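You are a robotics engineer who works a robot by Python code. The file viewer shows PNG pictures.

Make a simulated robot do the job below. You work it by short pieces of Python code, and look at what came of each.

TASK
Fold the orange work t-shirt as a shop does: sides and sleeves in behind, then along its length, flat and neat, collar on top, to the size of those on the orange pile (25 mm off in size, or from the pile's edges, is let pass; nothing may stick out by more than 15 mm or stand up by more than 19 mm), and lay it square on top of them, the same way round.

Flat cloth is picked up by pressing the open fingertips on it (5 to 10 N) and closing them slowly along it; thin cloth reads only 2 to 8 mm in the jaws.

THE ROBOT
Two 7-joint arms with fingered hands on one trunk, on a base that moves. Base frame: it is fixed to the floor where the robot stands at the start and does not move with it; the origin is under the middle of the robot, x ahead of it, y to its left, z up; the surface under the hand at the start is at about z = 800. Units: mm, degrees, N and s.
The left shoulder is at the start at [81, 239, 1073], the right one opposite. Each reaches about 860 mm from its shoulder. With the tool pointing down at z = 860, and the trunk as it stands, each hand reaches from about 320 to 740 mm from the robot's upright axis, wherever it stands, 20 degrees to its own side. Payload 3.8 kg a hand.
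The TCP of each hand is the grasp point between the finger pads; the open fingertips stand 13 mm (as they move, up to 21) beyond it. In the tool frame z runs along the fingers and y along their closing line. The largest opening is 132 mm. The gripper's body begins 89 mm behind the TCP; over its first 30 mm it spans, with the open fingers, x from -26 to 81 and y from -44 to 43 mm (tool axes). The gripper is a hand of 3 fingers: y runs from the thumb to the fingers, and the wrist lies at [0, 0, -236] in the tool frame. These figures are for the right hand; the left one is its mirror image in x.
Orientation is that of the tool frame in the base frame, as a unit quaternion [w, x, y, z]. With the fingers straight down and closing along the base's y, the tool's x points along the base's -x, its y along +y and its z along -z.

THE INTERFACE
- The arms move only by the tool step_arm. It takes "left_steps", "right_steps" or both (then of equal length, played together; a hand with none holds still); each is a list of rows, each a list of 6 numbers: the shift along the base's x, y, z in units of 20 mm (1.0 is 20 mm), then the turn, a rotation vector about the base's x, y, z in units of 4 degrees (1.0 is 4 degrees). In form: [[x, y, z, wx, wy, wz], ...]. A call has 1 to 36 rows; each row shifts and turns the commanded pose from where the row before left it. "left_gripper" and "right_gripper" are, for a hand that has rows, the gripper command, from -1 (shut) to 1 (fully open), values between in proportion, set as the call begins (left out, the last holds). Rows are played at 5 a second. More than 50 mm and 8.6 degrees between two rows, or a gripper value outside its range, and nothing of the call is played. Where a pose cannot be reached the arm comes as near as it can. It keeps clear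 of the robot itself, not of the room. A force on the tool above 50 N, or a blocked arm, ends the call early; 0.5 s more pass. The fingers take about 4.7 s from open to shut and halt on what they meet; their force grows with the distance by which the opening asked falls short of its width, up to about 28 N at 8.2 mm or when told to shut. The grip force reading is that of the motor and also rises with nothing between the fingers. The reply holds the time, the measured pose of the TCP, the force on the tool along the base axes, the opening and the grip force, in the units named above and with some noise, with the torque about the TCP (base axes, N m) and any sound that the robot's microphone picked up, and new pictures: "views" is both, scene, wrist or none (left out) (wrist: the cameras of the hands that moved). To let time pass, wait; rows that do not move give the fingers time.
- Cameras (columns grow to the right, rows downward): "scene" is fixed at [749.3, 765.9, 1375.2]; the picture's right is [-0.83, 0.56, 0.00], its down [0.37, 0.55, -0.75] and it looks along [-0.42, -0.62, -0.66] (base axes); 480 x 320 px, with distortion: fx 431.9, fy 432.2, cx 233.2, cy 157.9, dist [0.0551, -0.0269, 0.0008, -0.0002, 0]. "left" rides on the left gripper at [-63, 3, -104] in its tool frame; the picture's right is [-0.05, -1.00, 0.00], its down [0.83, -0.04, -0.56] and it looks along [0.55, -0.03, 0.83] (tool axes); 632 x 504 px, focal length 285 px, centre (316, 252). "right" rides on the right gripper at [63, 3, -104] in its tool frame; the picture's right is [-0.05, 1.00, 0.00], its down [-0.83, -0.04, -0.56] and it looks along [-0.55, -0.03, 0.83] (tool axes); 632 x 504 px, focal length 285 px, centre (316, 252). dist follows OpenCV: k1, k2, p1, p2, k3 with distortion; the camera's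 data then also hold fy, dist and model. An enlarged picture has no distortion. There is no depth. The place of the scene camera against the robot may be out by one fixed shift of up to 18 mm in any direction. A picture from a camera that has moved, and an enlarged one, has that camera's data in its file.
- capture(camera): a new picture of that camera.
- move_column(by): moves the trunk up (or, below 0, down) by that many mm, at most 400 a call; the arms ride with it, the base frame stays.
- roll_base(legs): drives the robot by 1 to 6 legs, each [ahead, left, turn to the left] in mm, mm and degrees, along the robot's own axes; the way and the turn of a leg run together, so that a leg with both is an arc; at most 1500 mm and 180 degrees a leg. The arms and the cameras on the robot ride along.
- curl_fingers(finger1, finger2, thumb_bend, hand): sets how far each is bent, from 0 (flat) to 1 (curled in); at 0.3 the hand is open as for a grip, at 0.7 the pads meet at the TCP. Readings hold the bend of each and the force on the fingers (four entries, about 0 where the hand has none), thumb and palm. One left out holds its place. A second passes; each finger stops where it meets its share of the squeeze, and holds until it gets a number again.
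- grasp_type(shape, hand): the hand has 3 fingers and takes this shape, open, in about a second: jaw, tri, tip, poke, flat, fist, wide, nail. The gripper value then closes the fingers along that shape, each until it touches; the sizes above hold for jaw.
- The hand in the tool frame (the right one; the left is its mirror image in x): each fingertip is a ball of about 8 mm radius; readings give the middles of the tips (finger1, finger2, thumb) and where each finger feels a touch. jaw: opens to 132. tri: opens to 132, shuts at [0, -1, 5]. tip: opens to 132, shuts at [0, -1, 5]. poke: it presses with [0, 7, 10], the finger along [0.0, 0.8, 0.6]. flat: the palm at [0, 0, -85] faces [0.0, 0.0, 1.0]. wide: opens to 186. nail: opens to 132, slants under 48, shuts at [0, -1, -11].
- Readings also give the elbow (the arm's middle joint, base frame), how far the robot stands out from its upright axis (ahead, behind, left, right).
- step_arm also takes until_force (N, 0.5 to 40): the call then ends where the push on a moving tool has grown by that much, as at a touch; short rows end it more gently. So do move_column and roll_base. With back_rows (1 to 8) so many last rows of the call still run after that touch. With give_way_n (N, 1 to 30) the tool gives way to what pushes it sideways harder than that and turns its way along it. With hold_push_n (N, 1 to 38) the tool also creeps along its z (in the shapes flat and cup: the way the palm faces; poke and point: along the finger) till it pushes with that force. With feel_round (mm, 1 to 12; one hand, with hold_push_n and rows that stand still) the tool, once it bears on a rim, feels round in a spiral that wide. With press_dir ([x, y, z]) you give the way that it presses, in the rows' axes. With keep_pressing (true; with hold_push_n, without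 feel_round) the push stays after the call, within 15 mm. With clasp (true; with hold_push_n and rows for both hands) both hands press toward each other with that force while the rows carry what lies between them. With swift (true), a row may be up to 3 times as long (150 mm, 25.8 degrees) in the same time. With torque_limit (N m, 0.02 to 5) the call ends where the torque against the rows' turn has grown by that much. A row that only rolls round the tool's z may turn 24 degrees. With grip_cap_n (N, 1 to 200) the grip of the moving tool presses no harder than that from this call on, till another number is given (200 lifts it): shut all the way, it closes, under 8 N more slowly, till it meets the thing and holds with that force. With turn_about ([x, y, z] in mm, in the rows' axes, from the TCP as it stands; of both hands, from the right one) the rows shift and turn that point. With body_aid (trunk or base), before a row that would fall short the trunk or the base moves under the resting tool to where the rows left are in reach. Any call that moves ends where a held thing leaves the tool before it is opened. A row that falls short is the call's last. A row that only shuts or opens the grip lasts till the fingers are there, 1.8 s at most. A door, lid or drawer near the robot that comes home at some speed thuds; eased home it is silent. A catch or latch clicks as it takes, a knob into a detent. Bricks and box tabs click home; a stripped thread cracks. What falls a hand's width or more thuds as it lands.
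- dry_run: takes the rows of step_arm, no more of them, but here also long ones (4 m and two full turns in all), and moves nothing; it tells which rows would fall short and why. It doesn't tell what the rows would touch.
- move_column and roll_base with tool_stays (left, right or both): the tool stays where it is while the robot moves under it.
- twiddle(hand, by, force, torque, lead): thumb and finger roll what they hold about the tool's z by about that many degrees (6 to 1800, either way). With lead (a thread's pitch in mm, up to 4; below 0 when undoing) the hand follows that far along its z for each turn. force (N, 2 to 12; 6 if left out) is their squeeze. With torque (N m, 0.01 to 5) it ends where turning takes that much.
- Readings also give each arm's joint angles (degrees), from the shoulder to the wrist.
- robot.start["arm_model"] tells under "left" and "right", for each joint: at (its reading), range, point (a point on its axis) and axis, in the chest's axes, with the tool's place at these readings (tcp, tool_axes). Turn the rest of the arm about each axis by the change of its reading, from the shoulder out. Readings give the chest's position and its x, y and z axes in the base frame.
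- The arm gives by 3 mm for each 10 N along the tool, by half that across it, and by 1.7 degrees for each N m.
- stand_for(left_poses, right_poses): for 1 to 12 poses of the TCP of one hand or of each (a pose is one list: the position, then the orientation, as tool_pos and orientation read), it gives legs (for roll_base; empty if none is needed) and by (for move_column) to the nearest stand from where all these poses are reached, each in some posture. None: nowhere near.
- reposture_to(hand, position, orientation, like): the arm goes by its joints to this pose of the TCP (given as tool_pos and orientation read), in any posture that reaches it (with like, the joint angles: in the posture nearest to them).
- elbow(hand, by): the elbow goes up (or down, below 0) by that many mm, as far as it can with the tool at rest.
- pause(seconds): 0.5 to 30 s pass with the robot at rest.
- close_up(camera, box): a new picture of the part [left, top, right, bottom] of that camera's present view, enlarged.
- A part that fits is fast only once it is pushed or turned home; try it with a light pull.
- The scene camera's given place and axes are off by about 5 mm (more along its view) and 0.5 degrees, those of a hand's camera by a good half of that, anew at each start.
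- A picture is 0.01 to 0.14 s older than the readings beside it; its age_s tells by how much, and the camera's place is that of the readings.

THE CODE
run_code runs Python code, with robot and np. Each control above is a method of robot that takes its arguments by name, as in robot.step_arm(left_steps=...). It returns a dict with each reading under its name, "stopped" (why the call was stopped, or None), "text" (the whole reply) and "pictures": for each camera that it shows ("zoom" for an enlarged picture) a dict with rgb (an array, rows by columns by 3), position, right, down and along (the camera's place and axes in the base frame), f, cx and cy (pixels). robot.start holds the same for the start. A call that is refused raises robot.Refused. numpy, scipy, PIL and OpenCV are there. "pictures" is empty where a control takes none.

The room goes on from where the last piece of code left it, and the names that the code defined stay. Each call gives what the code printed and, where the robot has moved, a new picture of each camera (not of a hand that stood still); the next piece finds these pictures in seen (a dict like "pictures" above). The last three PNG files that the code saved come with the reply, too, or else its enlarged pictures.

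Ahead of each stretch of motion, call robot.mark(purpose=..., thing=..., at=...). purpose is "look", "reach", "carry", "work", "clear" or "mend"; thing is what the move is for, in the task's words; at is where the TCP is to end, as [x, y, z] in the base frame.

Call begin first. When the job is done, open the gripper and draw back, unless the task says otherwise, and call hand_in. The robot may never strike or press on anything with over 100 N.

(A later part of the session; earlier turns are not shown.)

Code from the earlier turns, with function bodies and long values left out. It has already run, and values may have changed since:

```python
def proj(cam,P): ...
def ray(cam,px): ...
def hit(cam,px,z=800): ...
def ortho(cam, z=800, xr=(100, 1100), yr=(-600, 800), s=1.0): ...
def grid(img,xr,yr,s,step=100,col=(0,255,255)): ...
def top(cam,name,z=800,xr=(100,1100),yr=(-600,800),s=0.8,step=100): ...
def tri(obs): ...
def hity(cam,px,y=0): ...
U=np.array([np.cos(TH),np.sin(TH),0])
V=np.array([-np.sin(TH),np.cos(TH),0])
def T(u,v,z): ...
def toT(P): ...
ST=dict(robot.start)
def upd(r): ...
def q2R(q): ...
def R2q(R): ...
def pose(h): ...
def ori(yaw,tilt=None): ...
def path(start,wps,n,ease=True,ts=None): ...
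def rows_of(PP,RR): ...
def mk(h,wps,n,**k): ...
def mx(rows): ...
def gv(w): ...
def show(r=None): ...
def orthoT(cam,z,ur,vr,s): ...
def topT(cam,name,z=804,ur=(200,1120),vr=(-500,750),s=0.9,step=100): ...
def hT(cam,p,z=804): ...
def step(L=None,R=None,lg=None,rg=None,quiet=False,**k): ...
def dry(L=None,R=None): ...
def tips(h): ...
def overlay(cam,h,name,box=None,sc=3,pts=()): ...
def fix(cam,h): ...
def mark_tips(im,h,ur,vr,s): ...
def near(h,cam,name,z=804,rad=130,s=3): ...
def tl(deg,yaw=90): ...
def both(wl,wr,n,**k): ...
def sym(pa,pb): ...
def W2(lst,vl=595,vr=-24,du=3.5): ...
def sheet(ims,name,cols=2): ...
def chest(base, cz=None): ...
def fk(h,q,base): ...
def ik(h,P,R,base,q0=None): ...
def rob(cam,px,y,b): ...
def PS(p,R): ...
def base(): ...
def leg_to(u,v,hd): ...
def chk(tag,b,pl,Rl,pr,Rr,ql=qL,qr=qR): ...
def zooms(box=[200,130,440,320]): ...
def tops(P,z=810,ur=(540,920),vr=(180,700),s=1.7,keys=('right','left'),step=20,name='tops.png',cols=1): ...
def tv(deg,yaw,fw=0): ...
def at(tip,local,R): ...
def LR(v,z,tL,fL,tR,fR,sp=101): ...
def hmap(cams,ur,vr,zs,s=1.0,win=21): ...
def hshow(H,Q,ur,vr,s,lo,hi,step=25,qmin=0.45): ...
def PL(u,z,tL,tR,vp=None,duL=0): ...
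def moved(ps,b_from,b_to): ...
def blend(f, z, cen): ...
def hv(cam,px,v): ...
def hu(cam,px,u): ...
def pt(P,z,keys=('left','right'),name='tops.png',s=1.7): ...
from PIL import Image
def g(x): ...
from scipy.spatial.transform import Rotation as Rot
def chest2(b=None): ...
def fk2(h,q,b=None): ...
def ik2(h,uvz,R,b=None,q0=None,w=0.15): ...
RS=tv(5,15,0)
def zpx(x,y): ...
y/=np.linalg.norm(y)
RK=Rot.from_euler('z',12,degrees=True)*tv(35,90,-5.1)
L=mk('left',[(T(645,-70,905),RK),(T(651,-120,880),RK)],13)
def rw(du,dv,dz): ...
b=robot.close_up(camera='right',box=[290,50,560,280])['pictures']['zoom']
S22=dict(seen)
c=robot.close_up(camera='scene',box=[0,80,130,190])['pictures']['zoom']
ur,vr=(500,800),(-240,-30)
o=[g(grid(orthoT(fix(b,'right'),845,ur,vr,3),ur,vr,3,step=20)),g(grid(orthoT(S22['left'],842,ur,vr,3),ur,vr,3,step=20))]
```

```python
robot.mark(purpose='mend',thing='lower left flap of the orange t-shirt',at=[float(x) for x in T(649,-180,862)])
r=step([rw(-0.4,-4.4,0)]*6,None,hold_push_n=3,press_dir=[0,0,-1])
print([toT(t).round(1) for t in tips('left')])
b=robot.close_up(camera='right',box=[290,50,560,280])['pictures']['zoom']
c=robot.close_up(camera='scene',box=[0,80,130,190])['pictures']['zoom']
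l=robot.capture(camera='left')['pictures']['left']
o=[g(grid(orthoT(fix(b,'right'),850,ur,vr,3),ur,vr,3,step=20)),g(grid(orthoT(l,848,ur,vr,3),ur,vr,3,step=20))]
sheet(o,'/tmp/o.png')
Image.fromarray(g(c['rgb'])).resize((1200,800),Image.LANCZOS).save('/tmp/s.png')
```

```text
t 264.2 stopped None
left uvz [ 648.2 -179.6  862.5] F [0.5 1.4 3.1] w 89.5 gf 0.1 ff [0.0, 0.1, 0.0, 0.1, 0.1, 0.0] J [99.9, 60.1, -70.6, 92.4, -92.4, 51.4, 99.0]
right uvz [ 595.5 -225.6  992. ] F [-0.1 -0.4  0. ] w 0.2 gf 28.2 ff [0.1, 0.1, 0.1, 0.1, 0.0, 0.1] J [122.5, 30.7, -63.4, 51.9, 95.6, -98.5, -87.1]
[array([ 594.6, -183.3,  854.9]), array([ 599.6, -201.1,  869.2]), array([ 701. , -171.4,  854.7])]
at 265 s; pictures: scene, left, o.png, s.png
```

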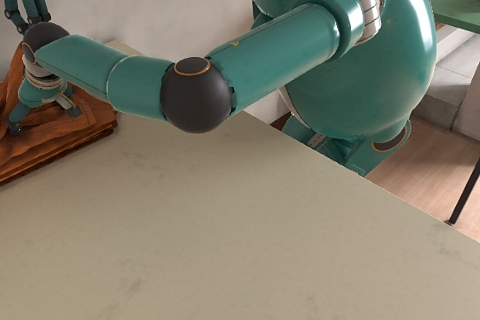

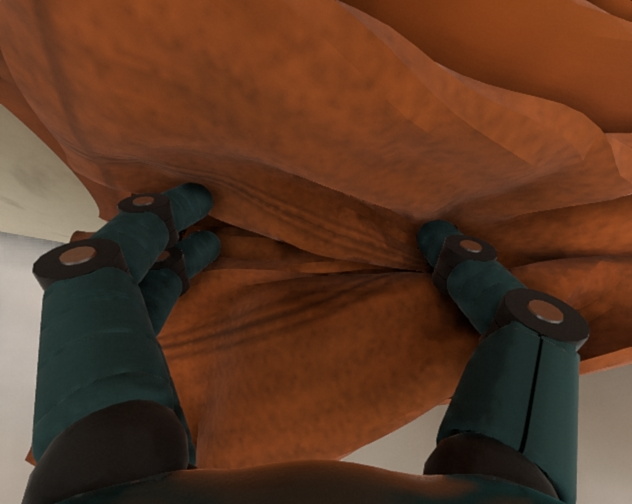

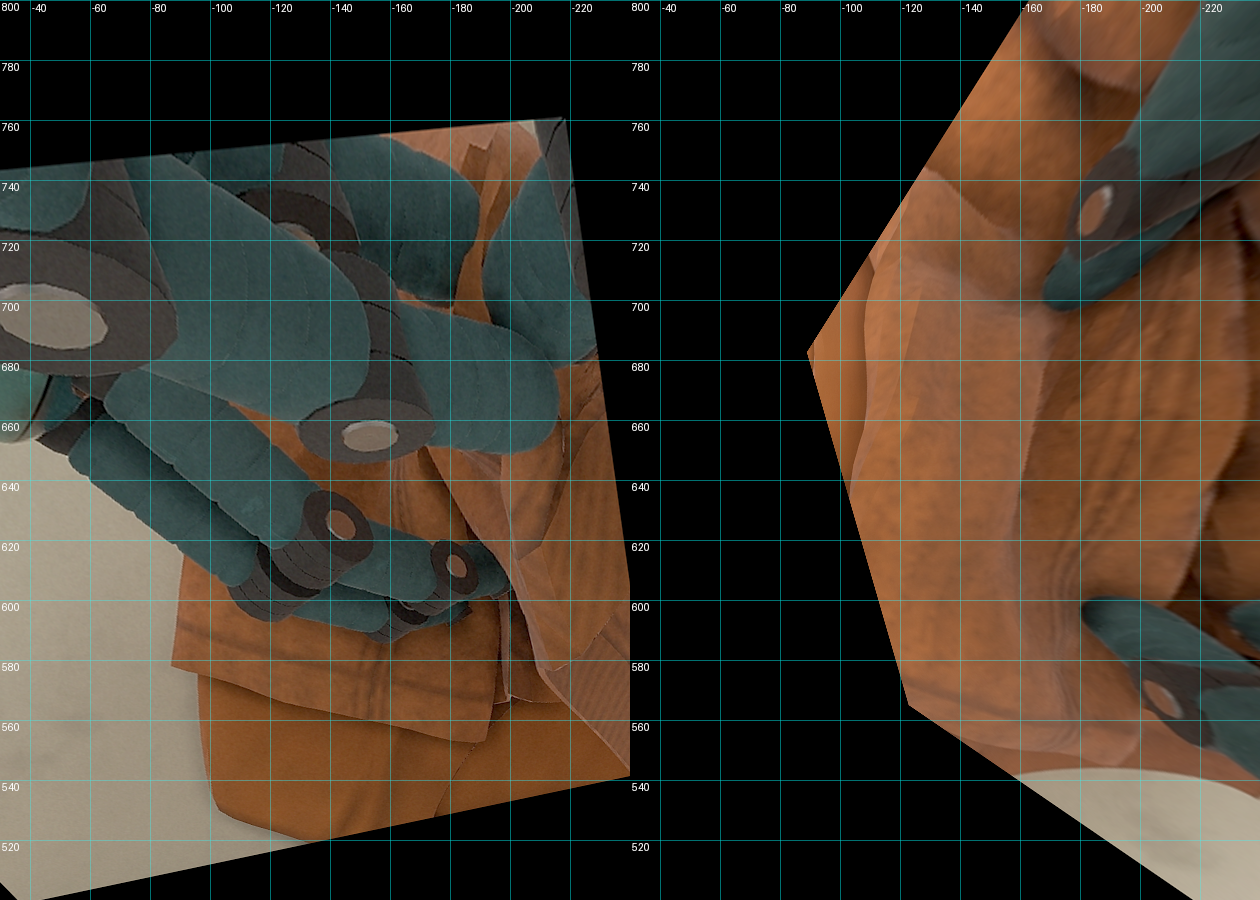

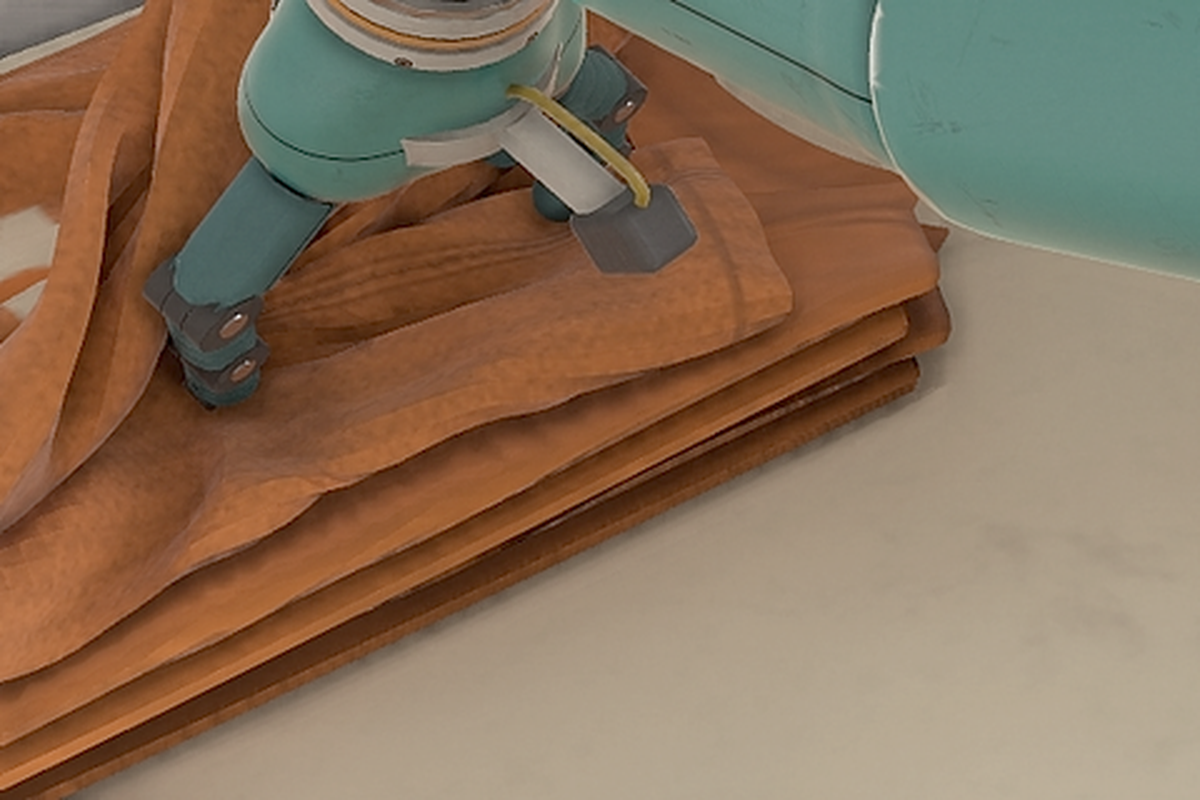

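```python
robot.mark(purpose='clear',thing='lower left flap of the orange t-shirt',at=[float(x) for x in T(655,-60,915)])
L=mk('left',[(T(648,-177,880),RK),(T(650,-150,900),RK),(T(655,-60,915),RK)],11)
step(L,None)
b=robot.close_up(camera='right',box=[290,50,560,280])['pictures']['zoom']
c=robot.close_up(camera='scene',box=[0,80,130,190])['pictures']['zoom']
l=robot.capture(camera='left')['pictures']['left']
o=[g(grid(orthoT(fix(b,'right'),850,ur,vr,3),ur,vr,3,step=20)),g(grid(orthoT(l,848,ur,vr,3),ur,vr,3,step=20))]
sheet(o,'/tmp/o.png')
Image.fromarray(g(c['rgb'])).resize((1200,800),Image.LANCZOS).save('/tmp/s.png')
```

```text
t 268.1 stopped None
left uvz [655.3 -60.9 914.5] F [ 0.3 -0.6  1. ] w 90.3 gf 0.1 ff [0.0, 0.1, 0.0, 0.1, 0.1, 0.0] J [95.2, 81.4, -63.6, 107.1, -81.3, 53.7, 91.7]
right uvz [ 595.6 -226.   991.9] F [ 0.  -0.3  0. ] w 0.2 gf 28.2 ff [0.0, 0.0, 0.0, 0.0, 0.0, 0.0] J [122.4, 30.7, -63.4, 52.0, 95.6, -98.5, -87.1]
at 269 s; pictures: scene, left, o.png, s.png
```

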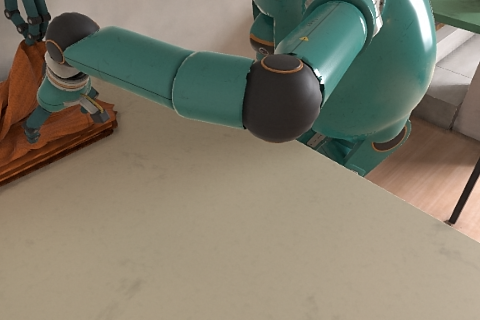

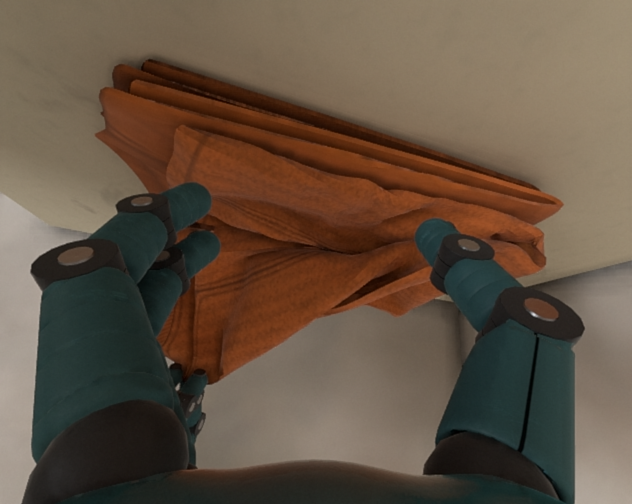

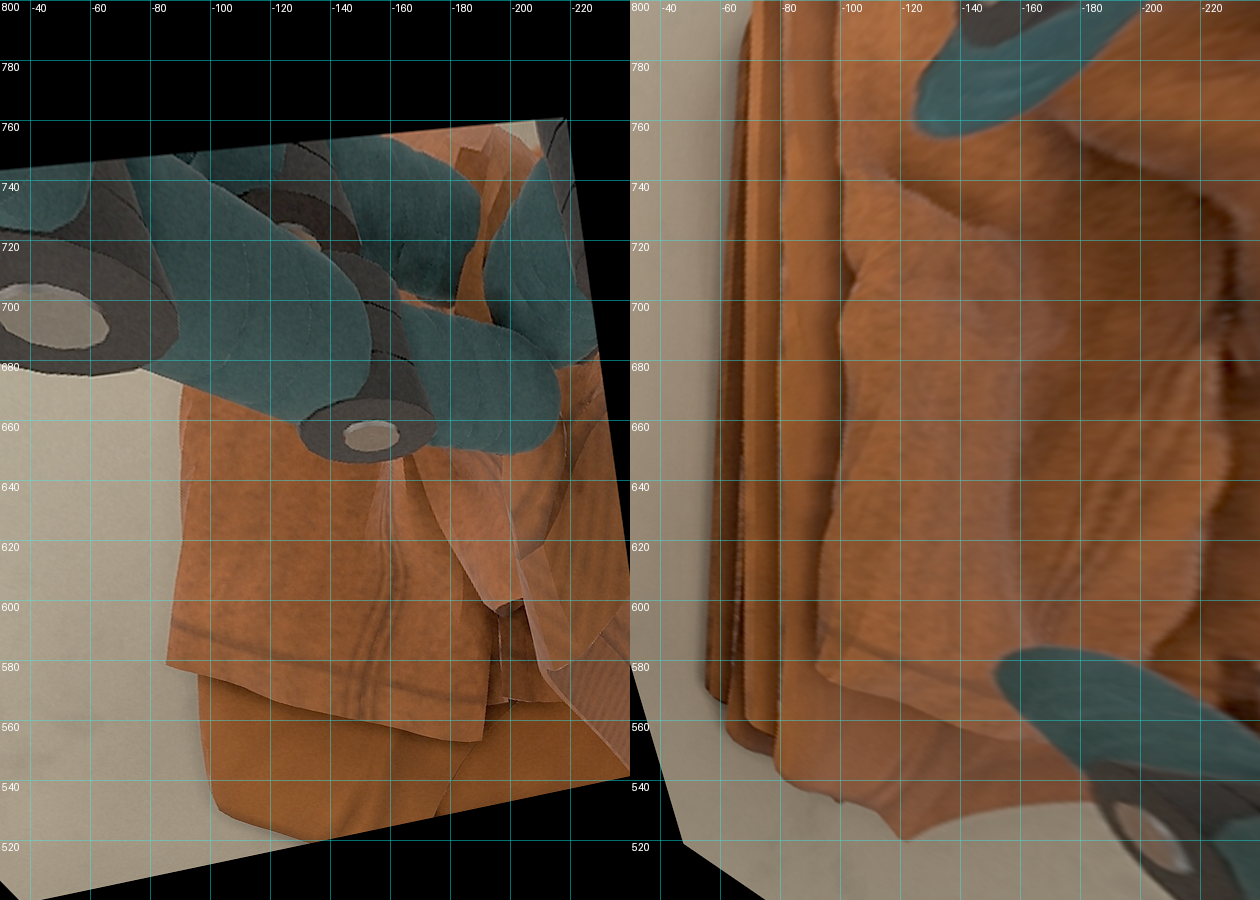

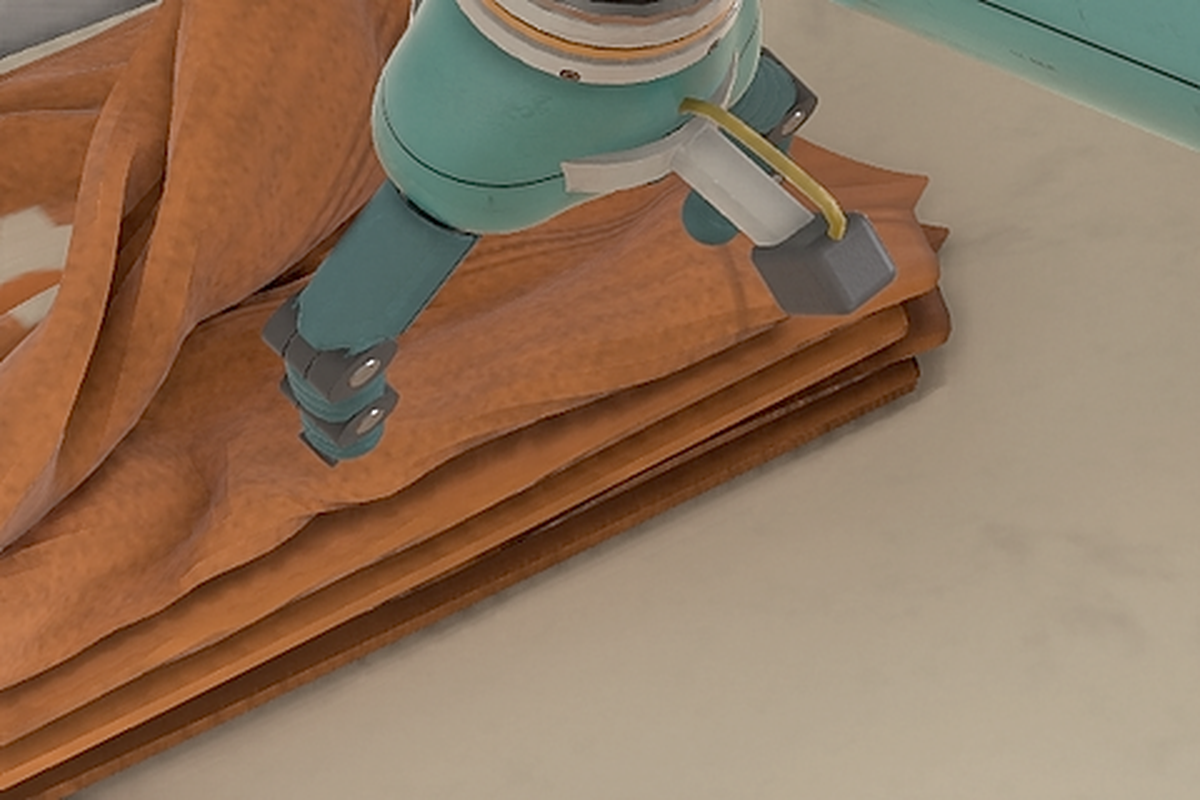

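```python
S23={'left':l,'rz':b}
a=robot.close_up(camera='right',box=[300,70,420,180])['pictures']['zoom']
d=robot.close_up(camera='left',box=[150,90,440,320])['pictures']['zoom']
Image.fromarray(g(np.rot90(a['rgb'],2))).resize((1264,1008),Image.LANCZOS).save('/tmp/zr.png')
Image.fromarray(g(np.rot90(d['rgb'],2))).resize((1264,1008),Image.LANCZOS).save('/tmp/zl.png')
print(toT(l['position']))
```

```text
[636.77241652  48.34903886 963.8       ]
at 269 s; pictures: zr.png, zl.png
```

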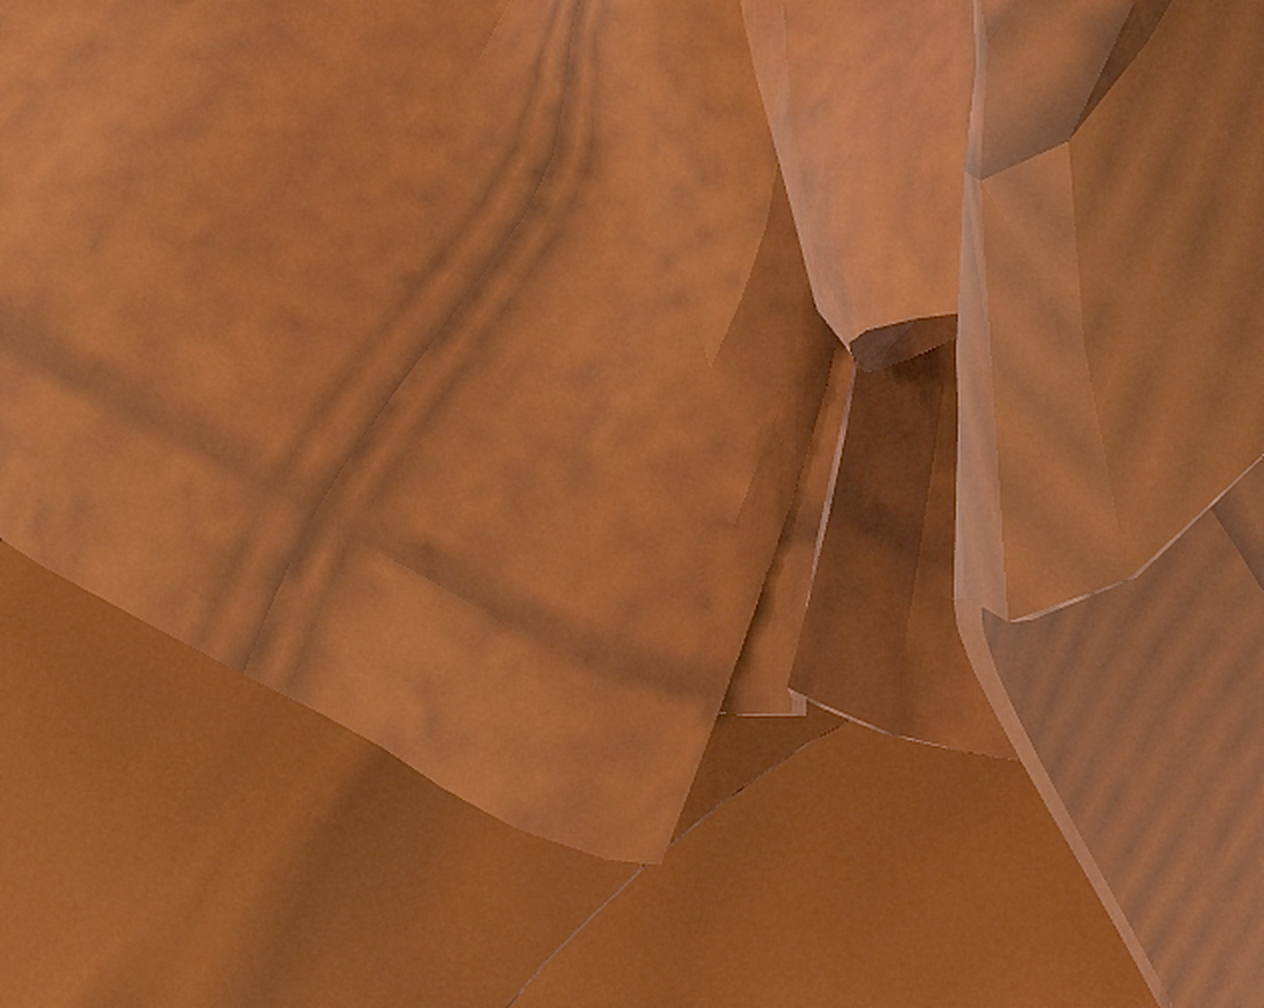

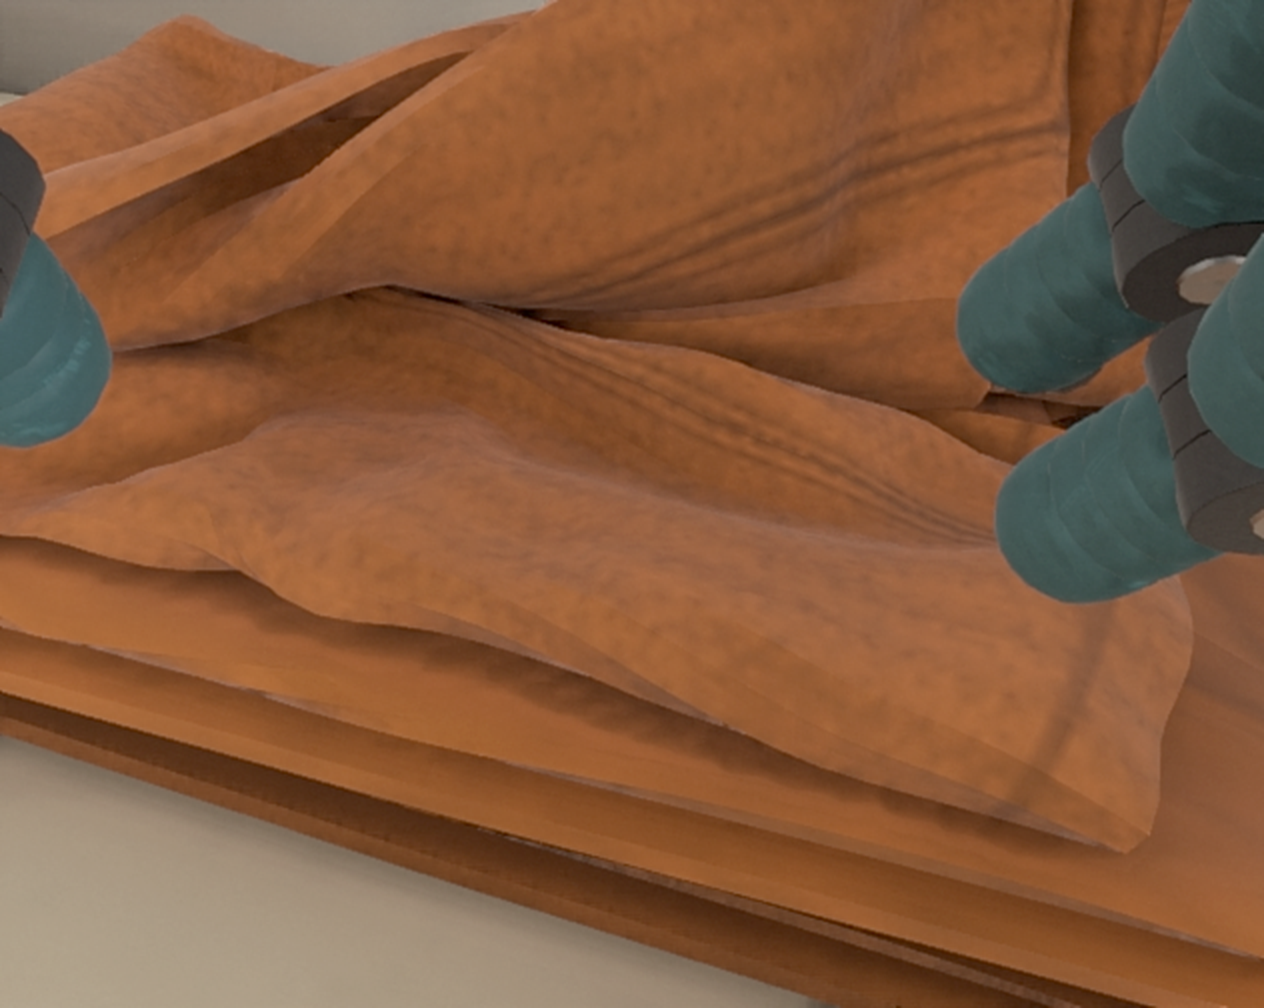

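```python
robot.mark(purpose='mend',thing='left shoulder of the orange t-shirt',at=[float(x) for x in T(529,-104,858)])
wr=[(T(571,-177,972),tv(-2,15,3)),(T(545,-131,923),tv(3,15,1)),(T(531,-107,878),RS),(T(529,-104,859),RS)]
wl=[(T(660,0,935),RK),(T(665,20,945),RK)]
L,R=both(wl,wr,17)
print(dry(L,R))
step(L,R,lg=60)
d=robot.close_up(camera='left',box=[130,130,540,400])['pictures']['zoom']
Image.fromarray(g(np.rot90(d['rgb'],2))).resize((1264,1008),Image.LANCZOS).save('/tmp/zl.png')
```

```text
every row is in reach
t 272.4 stopped None
left uvz [665.2  20.6 945.3] F [ 0.4 -0.7  0.8] w 59.2 gf 0.1 ff [0.0, 0.0, 0.1, 0.1, 0.1, 0.1] J [93.1, 96.0, -61.6, 110.5, -68.3, 54.2, 79.1]
right uvz [ 529.3 -104.1  859.3] F [ 0.2 -0.2  0.1] w 0.2 gf 28.5 ff [0.0, 0.1, 0.1, 0.0, 0.0, 0.0] J [115.4, 23.5, -73.5, 80.2, 86.4, -94.5, -55.9]
at 273 s; pictures: scene, right, left, zl.png
```

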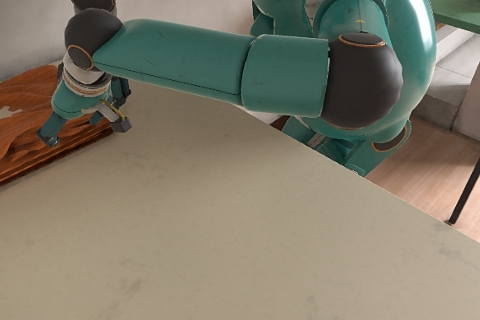

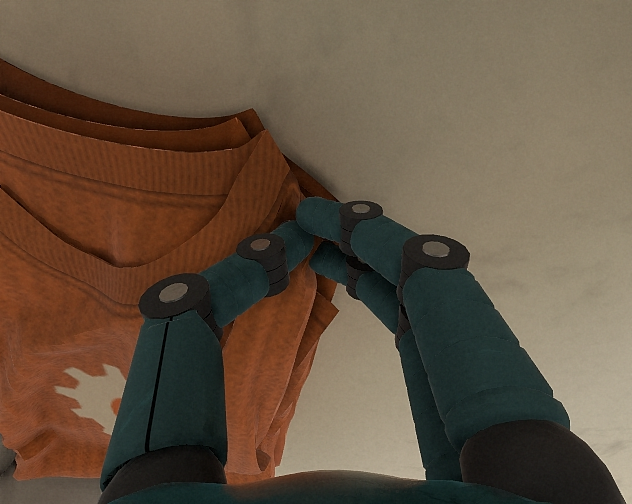

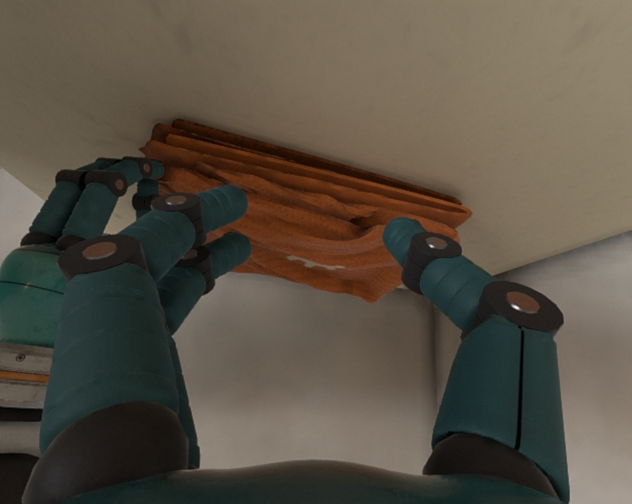

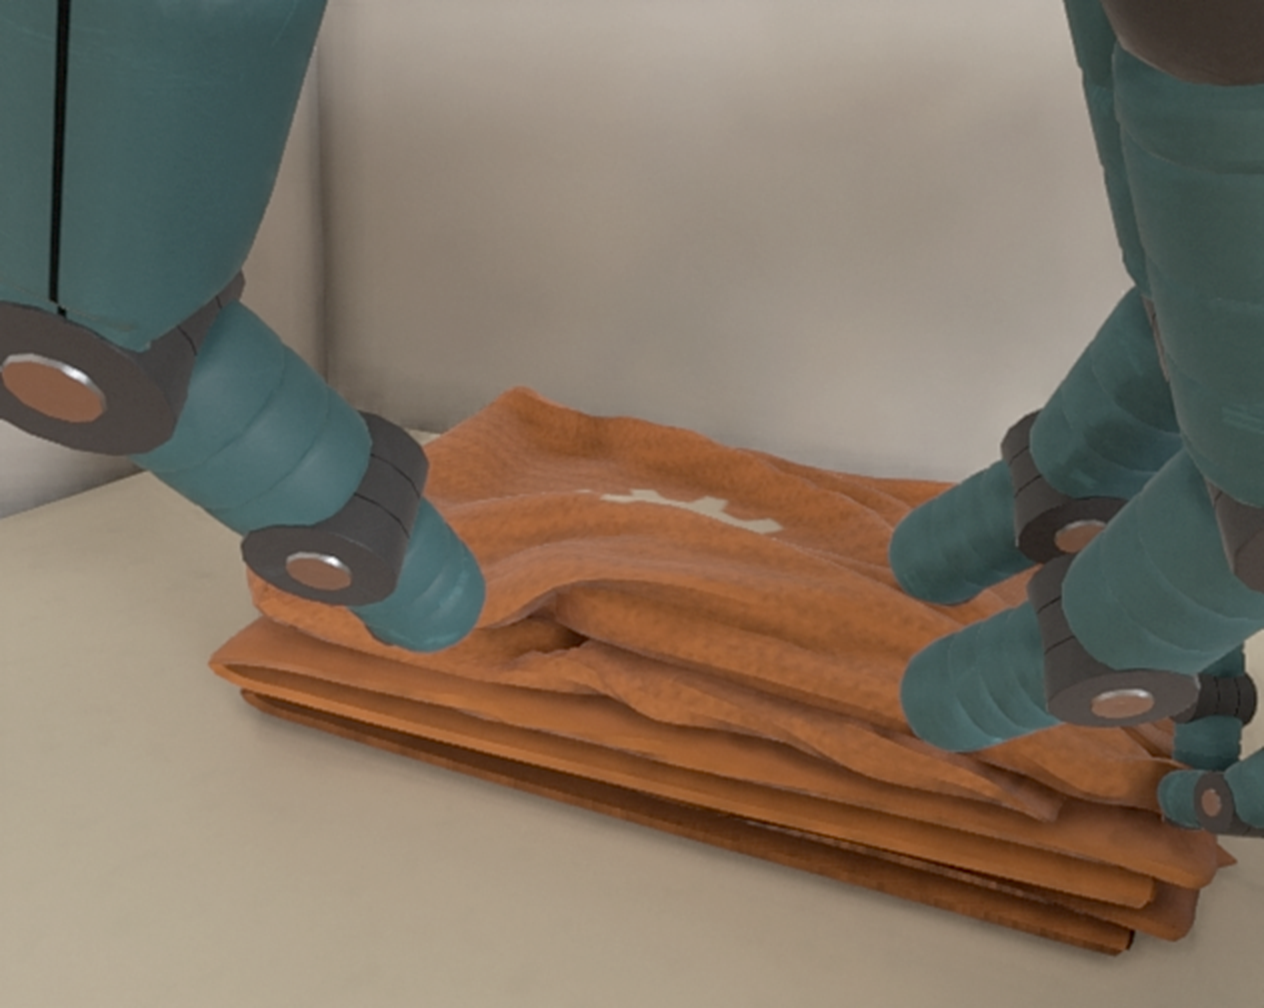

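```python
robot.mark(purpose='clear',thing='left shoulder of the orange t-shirt',at=[float(x) for x in T(590,-230,1000)])
rows=[[0]*6]+[[float(x) for x in list(y*2/20)+[0,0,0]]]*6+[[0]*6]
step(None,rows,rg=40,quiet=True)
q=toT(pose('right')[0])
R=mk('right',[(T(q[0],q[1],q[2]+30),RS),(T(545,-130,950),tv(2,8,2)),(T(590,-230,1000),tv(0,0,5))],14)
step(None,R)
S24={'right':robot.capture(camera='right')['pictures']['right'],'left':robot.capture(camera='left')['pictures']['left']}
d=robot.close_up(camera='left',box=[130,100,500,350])['pictures']['zoom']; S24['lz']=d
Image.fromarray(g(np.rot90(d['rgb'],2))).resize((1264,1008),Image.LANCZOS).save('/tmp/zl.png')
print(toT(ST['right_elbow']))
```

```text
t 278.2 stopped None
left uvz [665.5  20.2 944.9] F [ 0.3 -0.5  0.8] w 59.2 gf 0.1 ff [0.0, 0.0, 0.0, 0.0, 0.0, 0.0] J [93.1, 95.9, -61.6, 110.5, -68.3, 54.3, 79.1]
right uvz [ 590.2 -230.5 1000.2] F [ 0.   0.  -0.5] w 40.7 gf 0.1 ff [0.0, 0.1, 0.1, 0.1, 0.2, 0.0] J [124.4, 30.8, -65.0, 56.2, 90.7, -100.8, -68.8]
[ 293.01449928 -310.00824701 1156.2       ]
at 278 s; pictures: scene, right, zl.png
```

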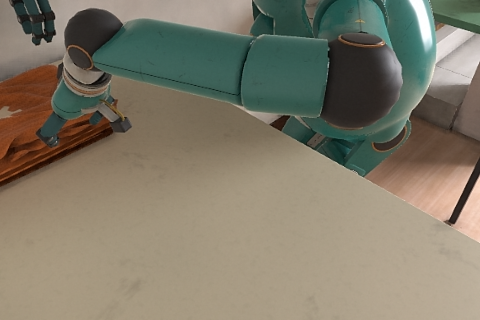

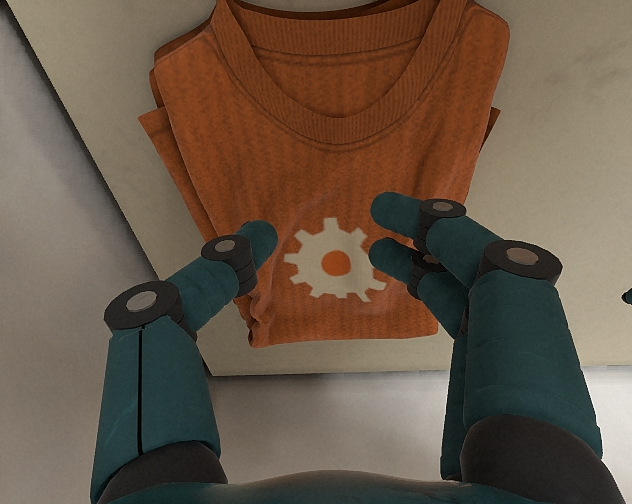

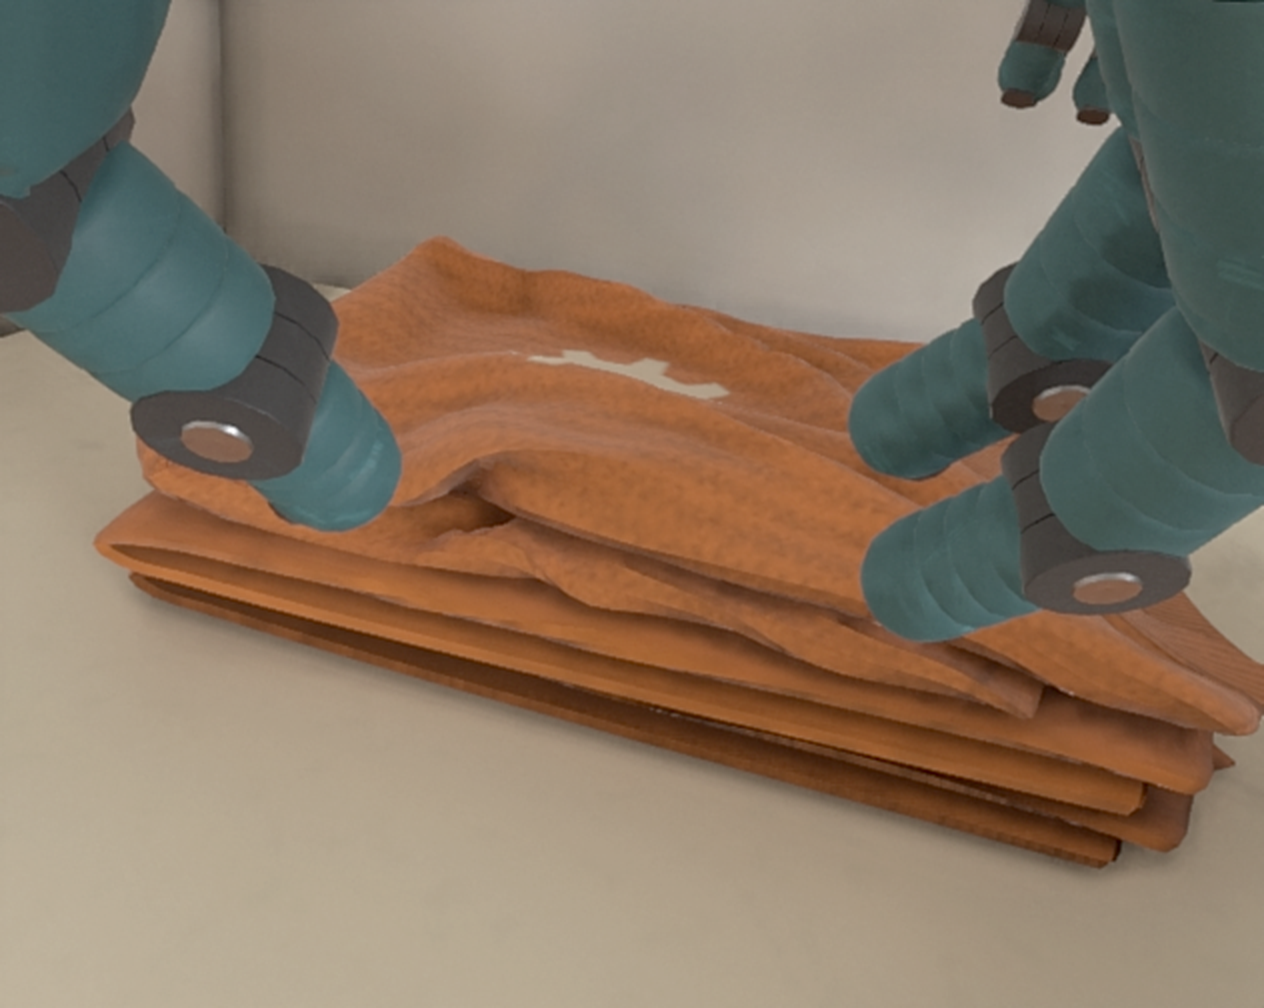

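```python
a=robot.close_up(camera='right',box=[220,170,470,370])['pictures']['zoom']; S24['rz']=a
c=robot.close_up(camera='scene',box=[0,60,130,190])['pictures']['zoom']; S24['sz']=c
ur,vr=(480,900),(-400,-50)
o=[g(grid(orthoT(fix(S24['right'],'right'),z,ur,vr,2.2),ur,vr,2.2,step=25)) for z in (848,870)]
sheet(o,'/tmp/o.png')
Image.fromarray(g(np.rot90(a['rgb'],2))).resize((1264,1008),Image.LANCZOS).save('/tmp/zr.png')
Image.fromarray(g(c['rgb'])).resize((1200,800),Image.LANCZOS).save('/tmp/s.png')
print(toT(a['position']),toT(d['position']))
```

```text
[ 518.58843167 -227.61546198 1099.5       ] [647.01429409 129.49035968 994.2       ]
at 278 s; pictures: o.png, zr.png, s.png
```

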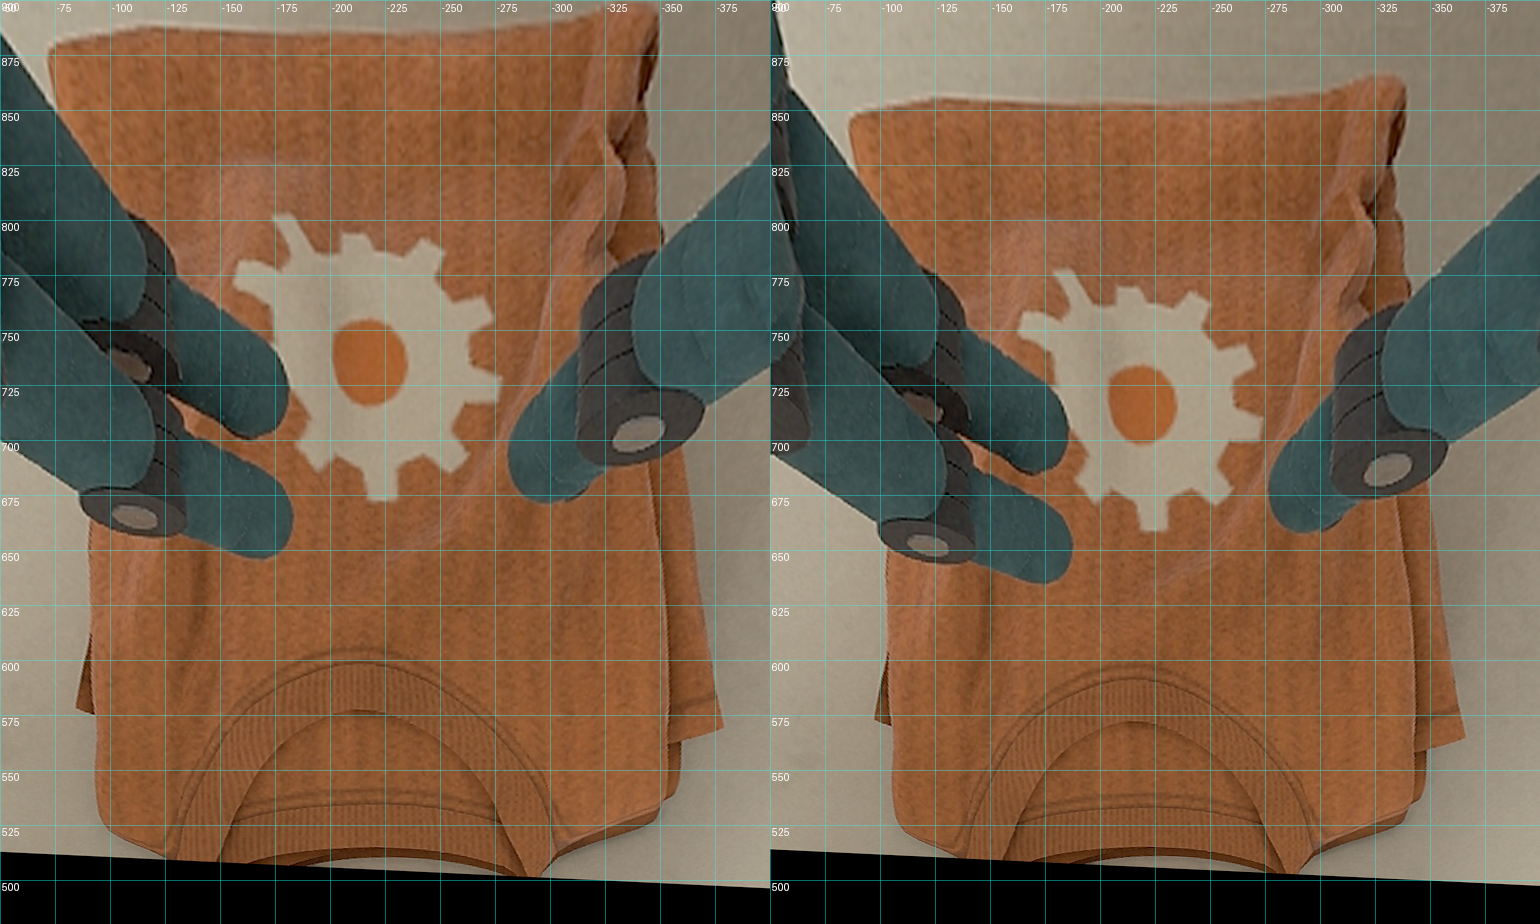

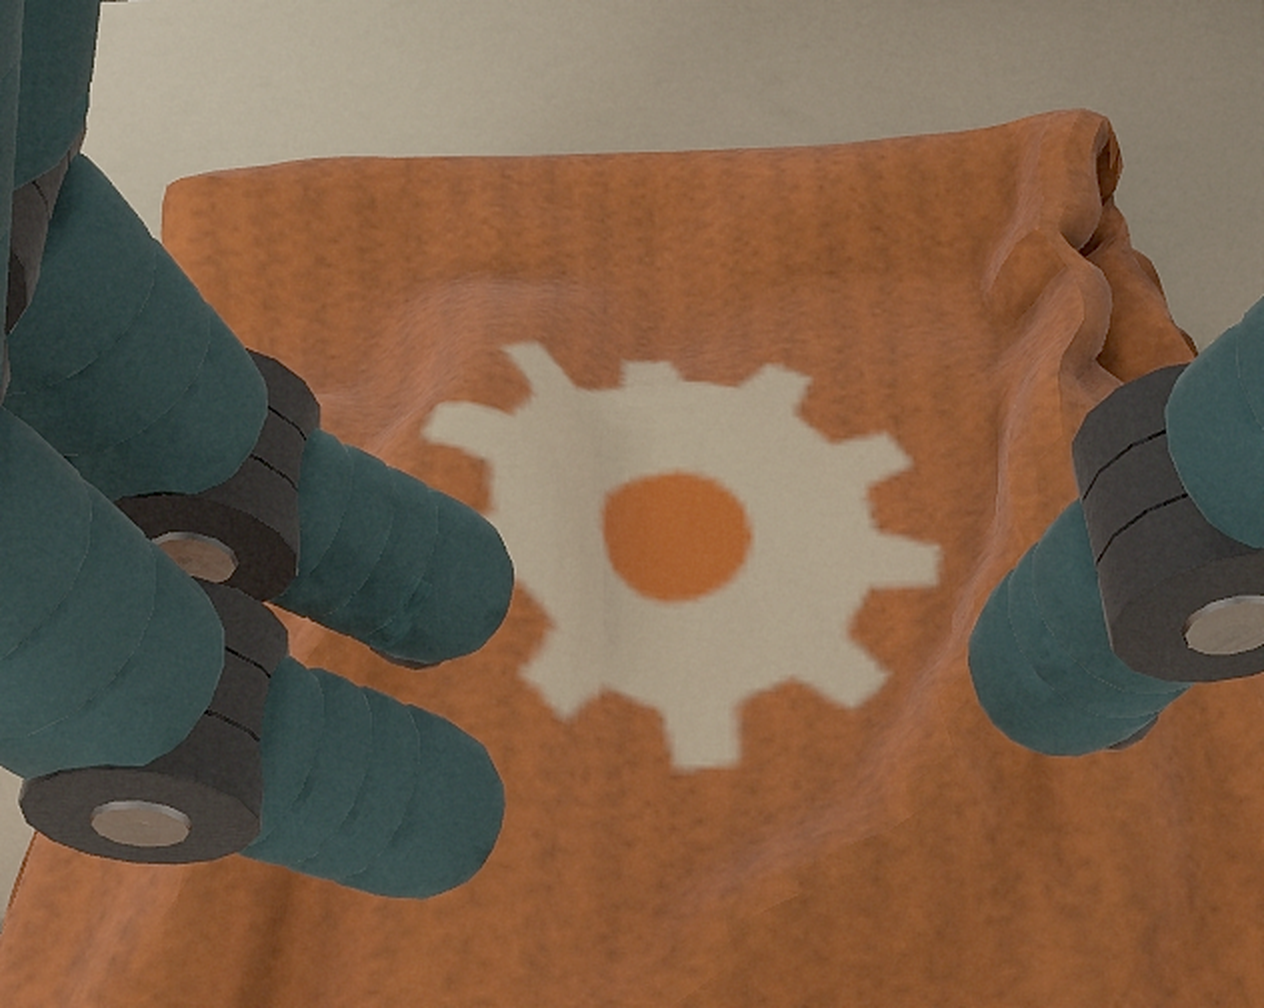

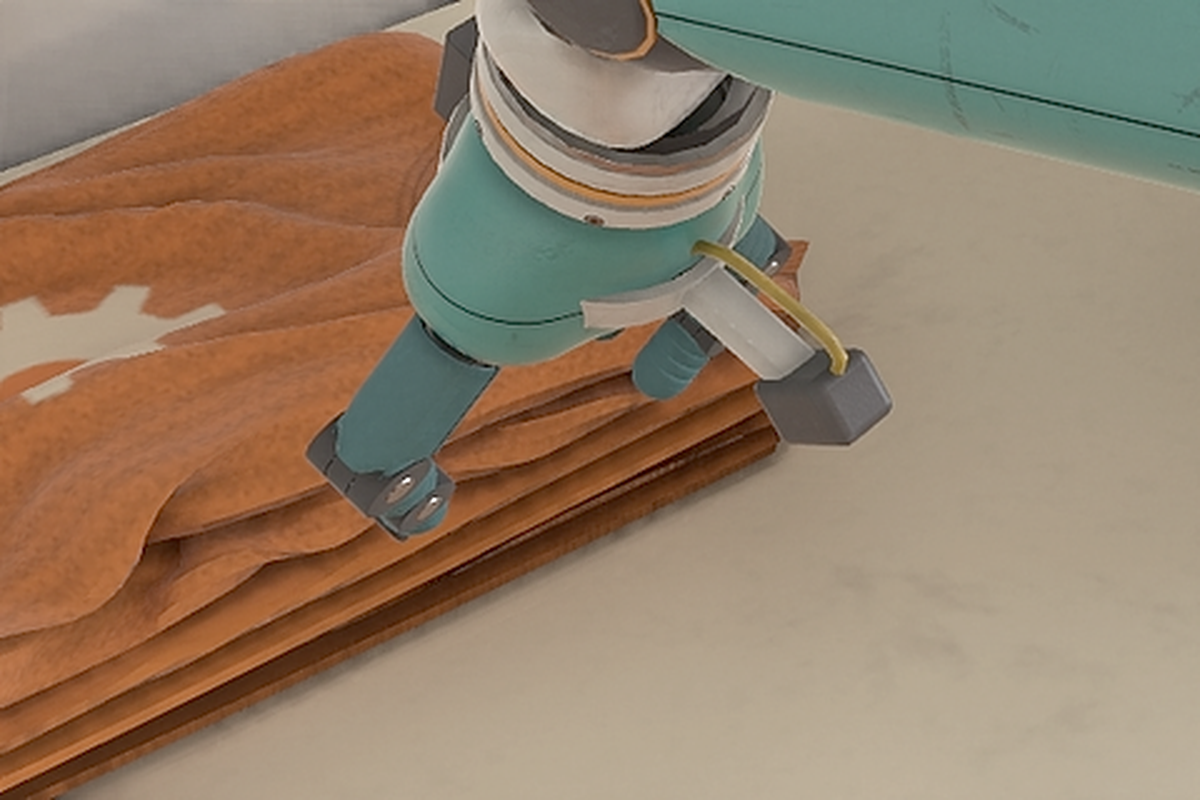

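```python
robot.mark(purpose='mend',thing='hump on the left side of the orange t-shirt',at=[float(x) for x in T(730,-132,866)])
L=mk('left',[(T(710,-80,925),RK),(T(730,-146,900),RK)],12)
print(dry(L,None))
step(L,None,lg=52,quiet=True)
r=step([rw(0,0,-4)]*11,None,until_force=3.5)
print([toT(t).round(1) for t in tips('left')])
a1=robot.close_up(camera='right',box=[220,170,470,370])['pictures']['zoom']
r=step([rw(0,0,0)]+[rw(0,3.2,0)]*5,None,hold_push_n=4.5,press_dir=[0,0,-1])
print([toT(t).round(1) for t in tips('left')])
a2=robot.close_up(camera='right',box=[220,170,470,370])['pictures']['zoom']
c=robot.close_up(camera='scene',box=[0,60,130,190])['pictures']['zoom']
sheet([g(np.rot90(a1['rgb'],2)),g(np.rot90(a2['rgb'],2))],'/tmp/o.png')
Image.fromarray(g(c['rgb'])).resize((1200,800),Image.LANCZOS).save('/tmp/s.png')
```

```text
every row is in reach
t 283.5 stopped stopped in row 10 (left hand): the force on the tool changed by as much as was asked; the commanded pose now lies on the row's line, as far along as the tool got
left uvz [ 729.8 -146.   869.8] F [ 0.9 -0.7  2.9] w 51.9 gf 0.1 ff [0.0, 0.1, 0.1, 0.1, 0.1, 0.0] J [97.8, 61.4, -66.1, 77.8, -81.2, 54.9, 78.3]
right uvz [ 590.  -229.6  999.9] F [ 0.3 -0.1 -0.3] w 40.7 gf 0.1 ff [0.1, 0.1, 0.0, 0.1, 0.0, 0.0] J [124.4, 30.7, -65.0, 56.4, 90.7, -100.8, -68.7]
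[array([ 694.1, -145.4,  861.8]), array([ 698.7, -164.1,  875.7]), array([ 764.2, -141.6,  863.9])]
t 285.3 stopped None
left uvz [ 729.6 -130.5  867.9] F [ 0.3 -2.   3. ] w 52.5 gf 0.0 ff [0.1, 0.0, 0.0, 0.0, 0.1, 0.1] J [96.4, 63.9, -65.6, 80.2, -80.6, 54.5, 77.9]
right uvz [ 590.  -229.8 1000.1] F [ 0.2 -0.1 -0.3] w 40.7 gf 0.1 ff [0.1, 0.1, 0.0, 0.0, 0.0, 0.1] J [124.4, 30.7, -65.0, 56.4, 90.7, -100.8, -68.7]
[array([ 693.7, -130.6,  859.4]), array([ 698.5, -148.5,  873.8]), array([ 763.9, -126.1,  862. ])]
at 286 s; pictures: scene, left, o.png, s.png
```

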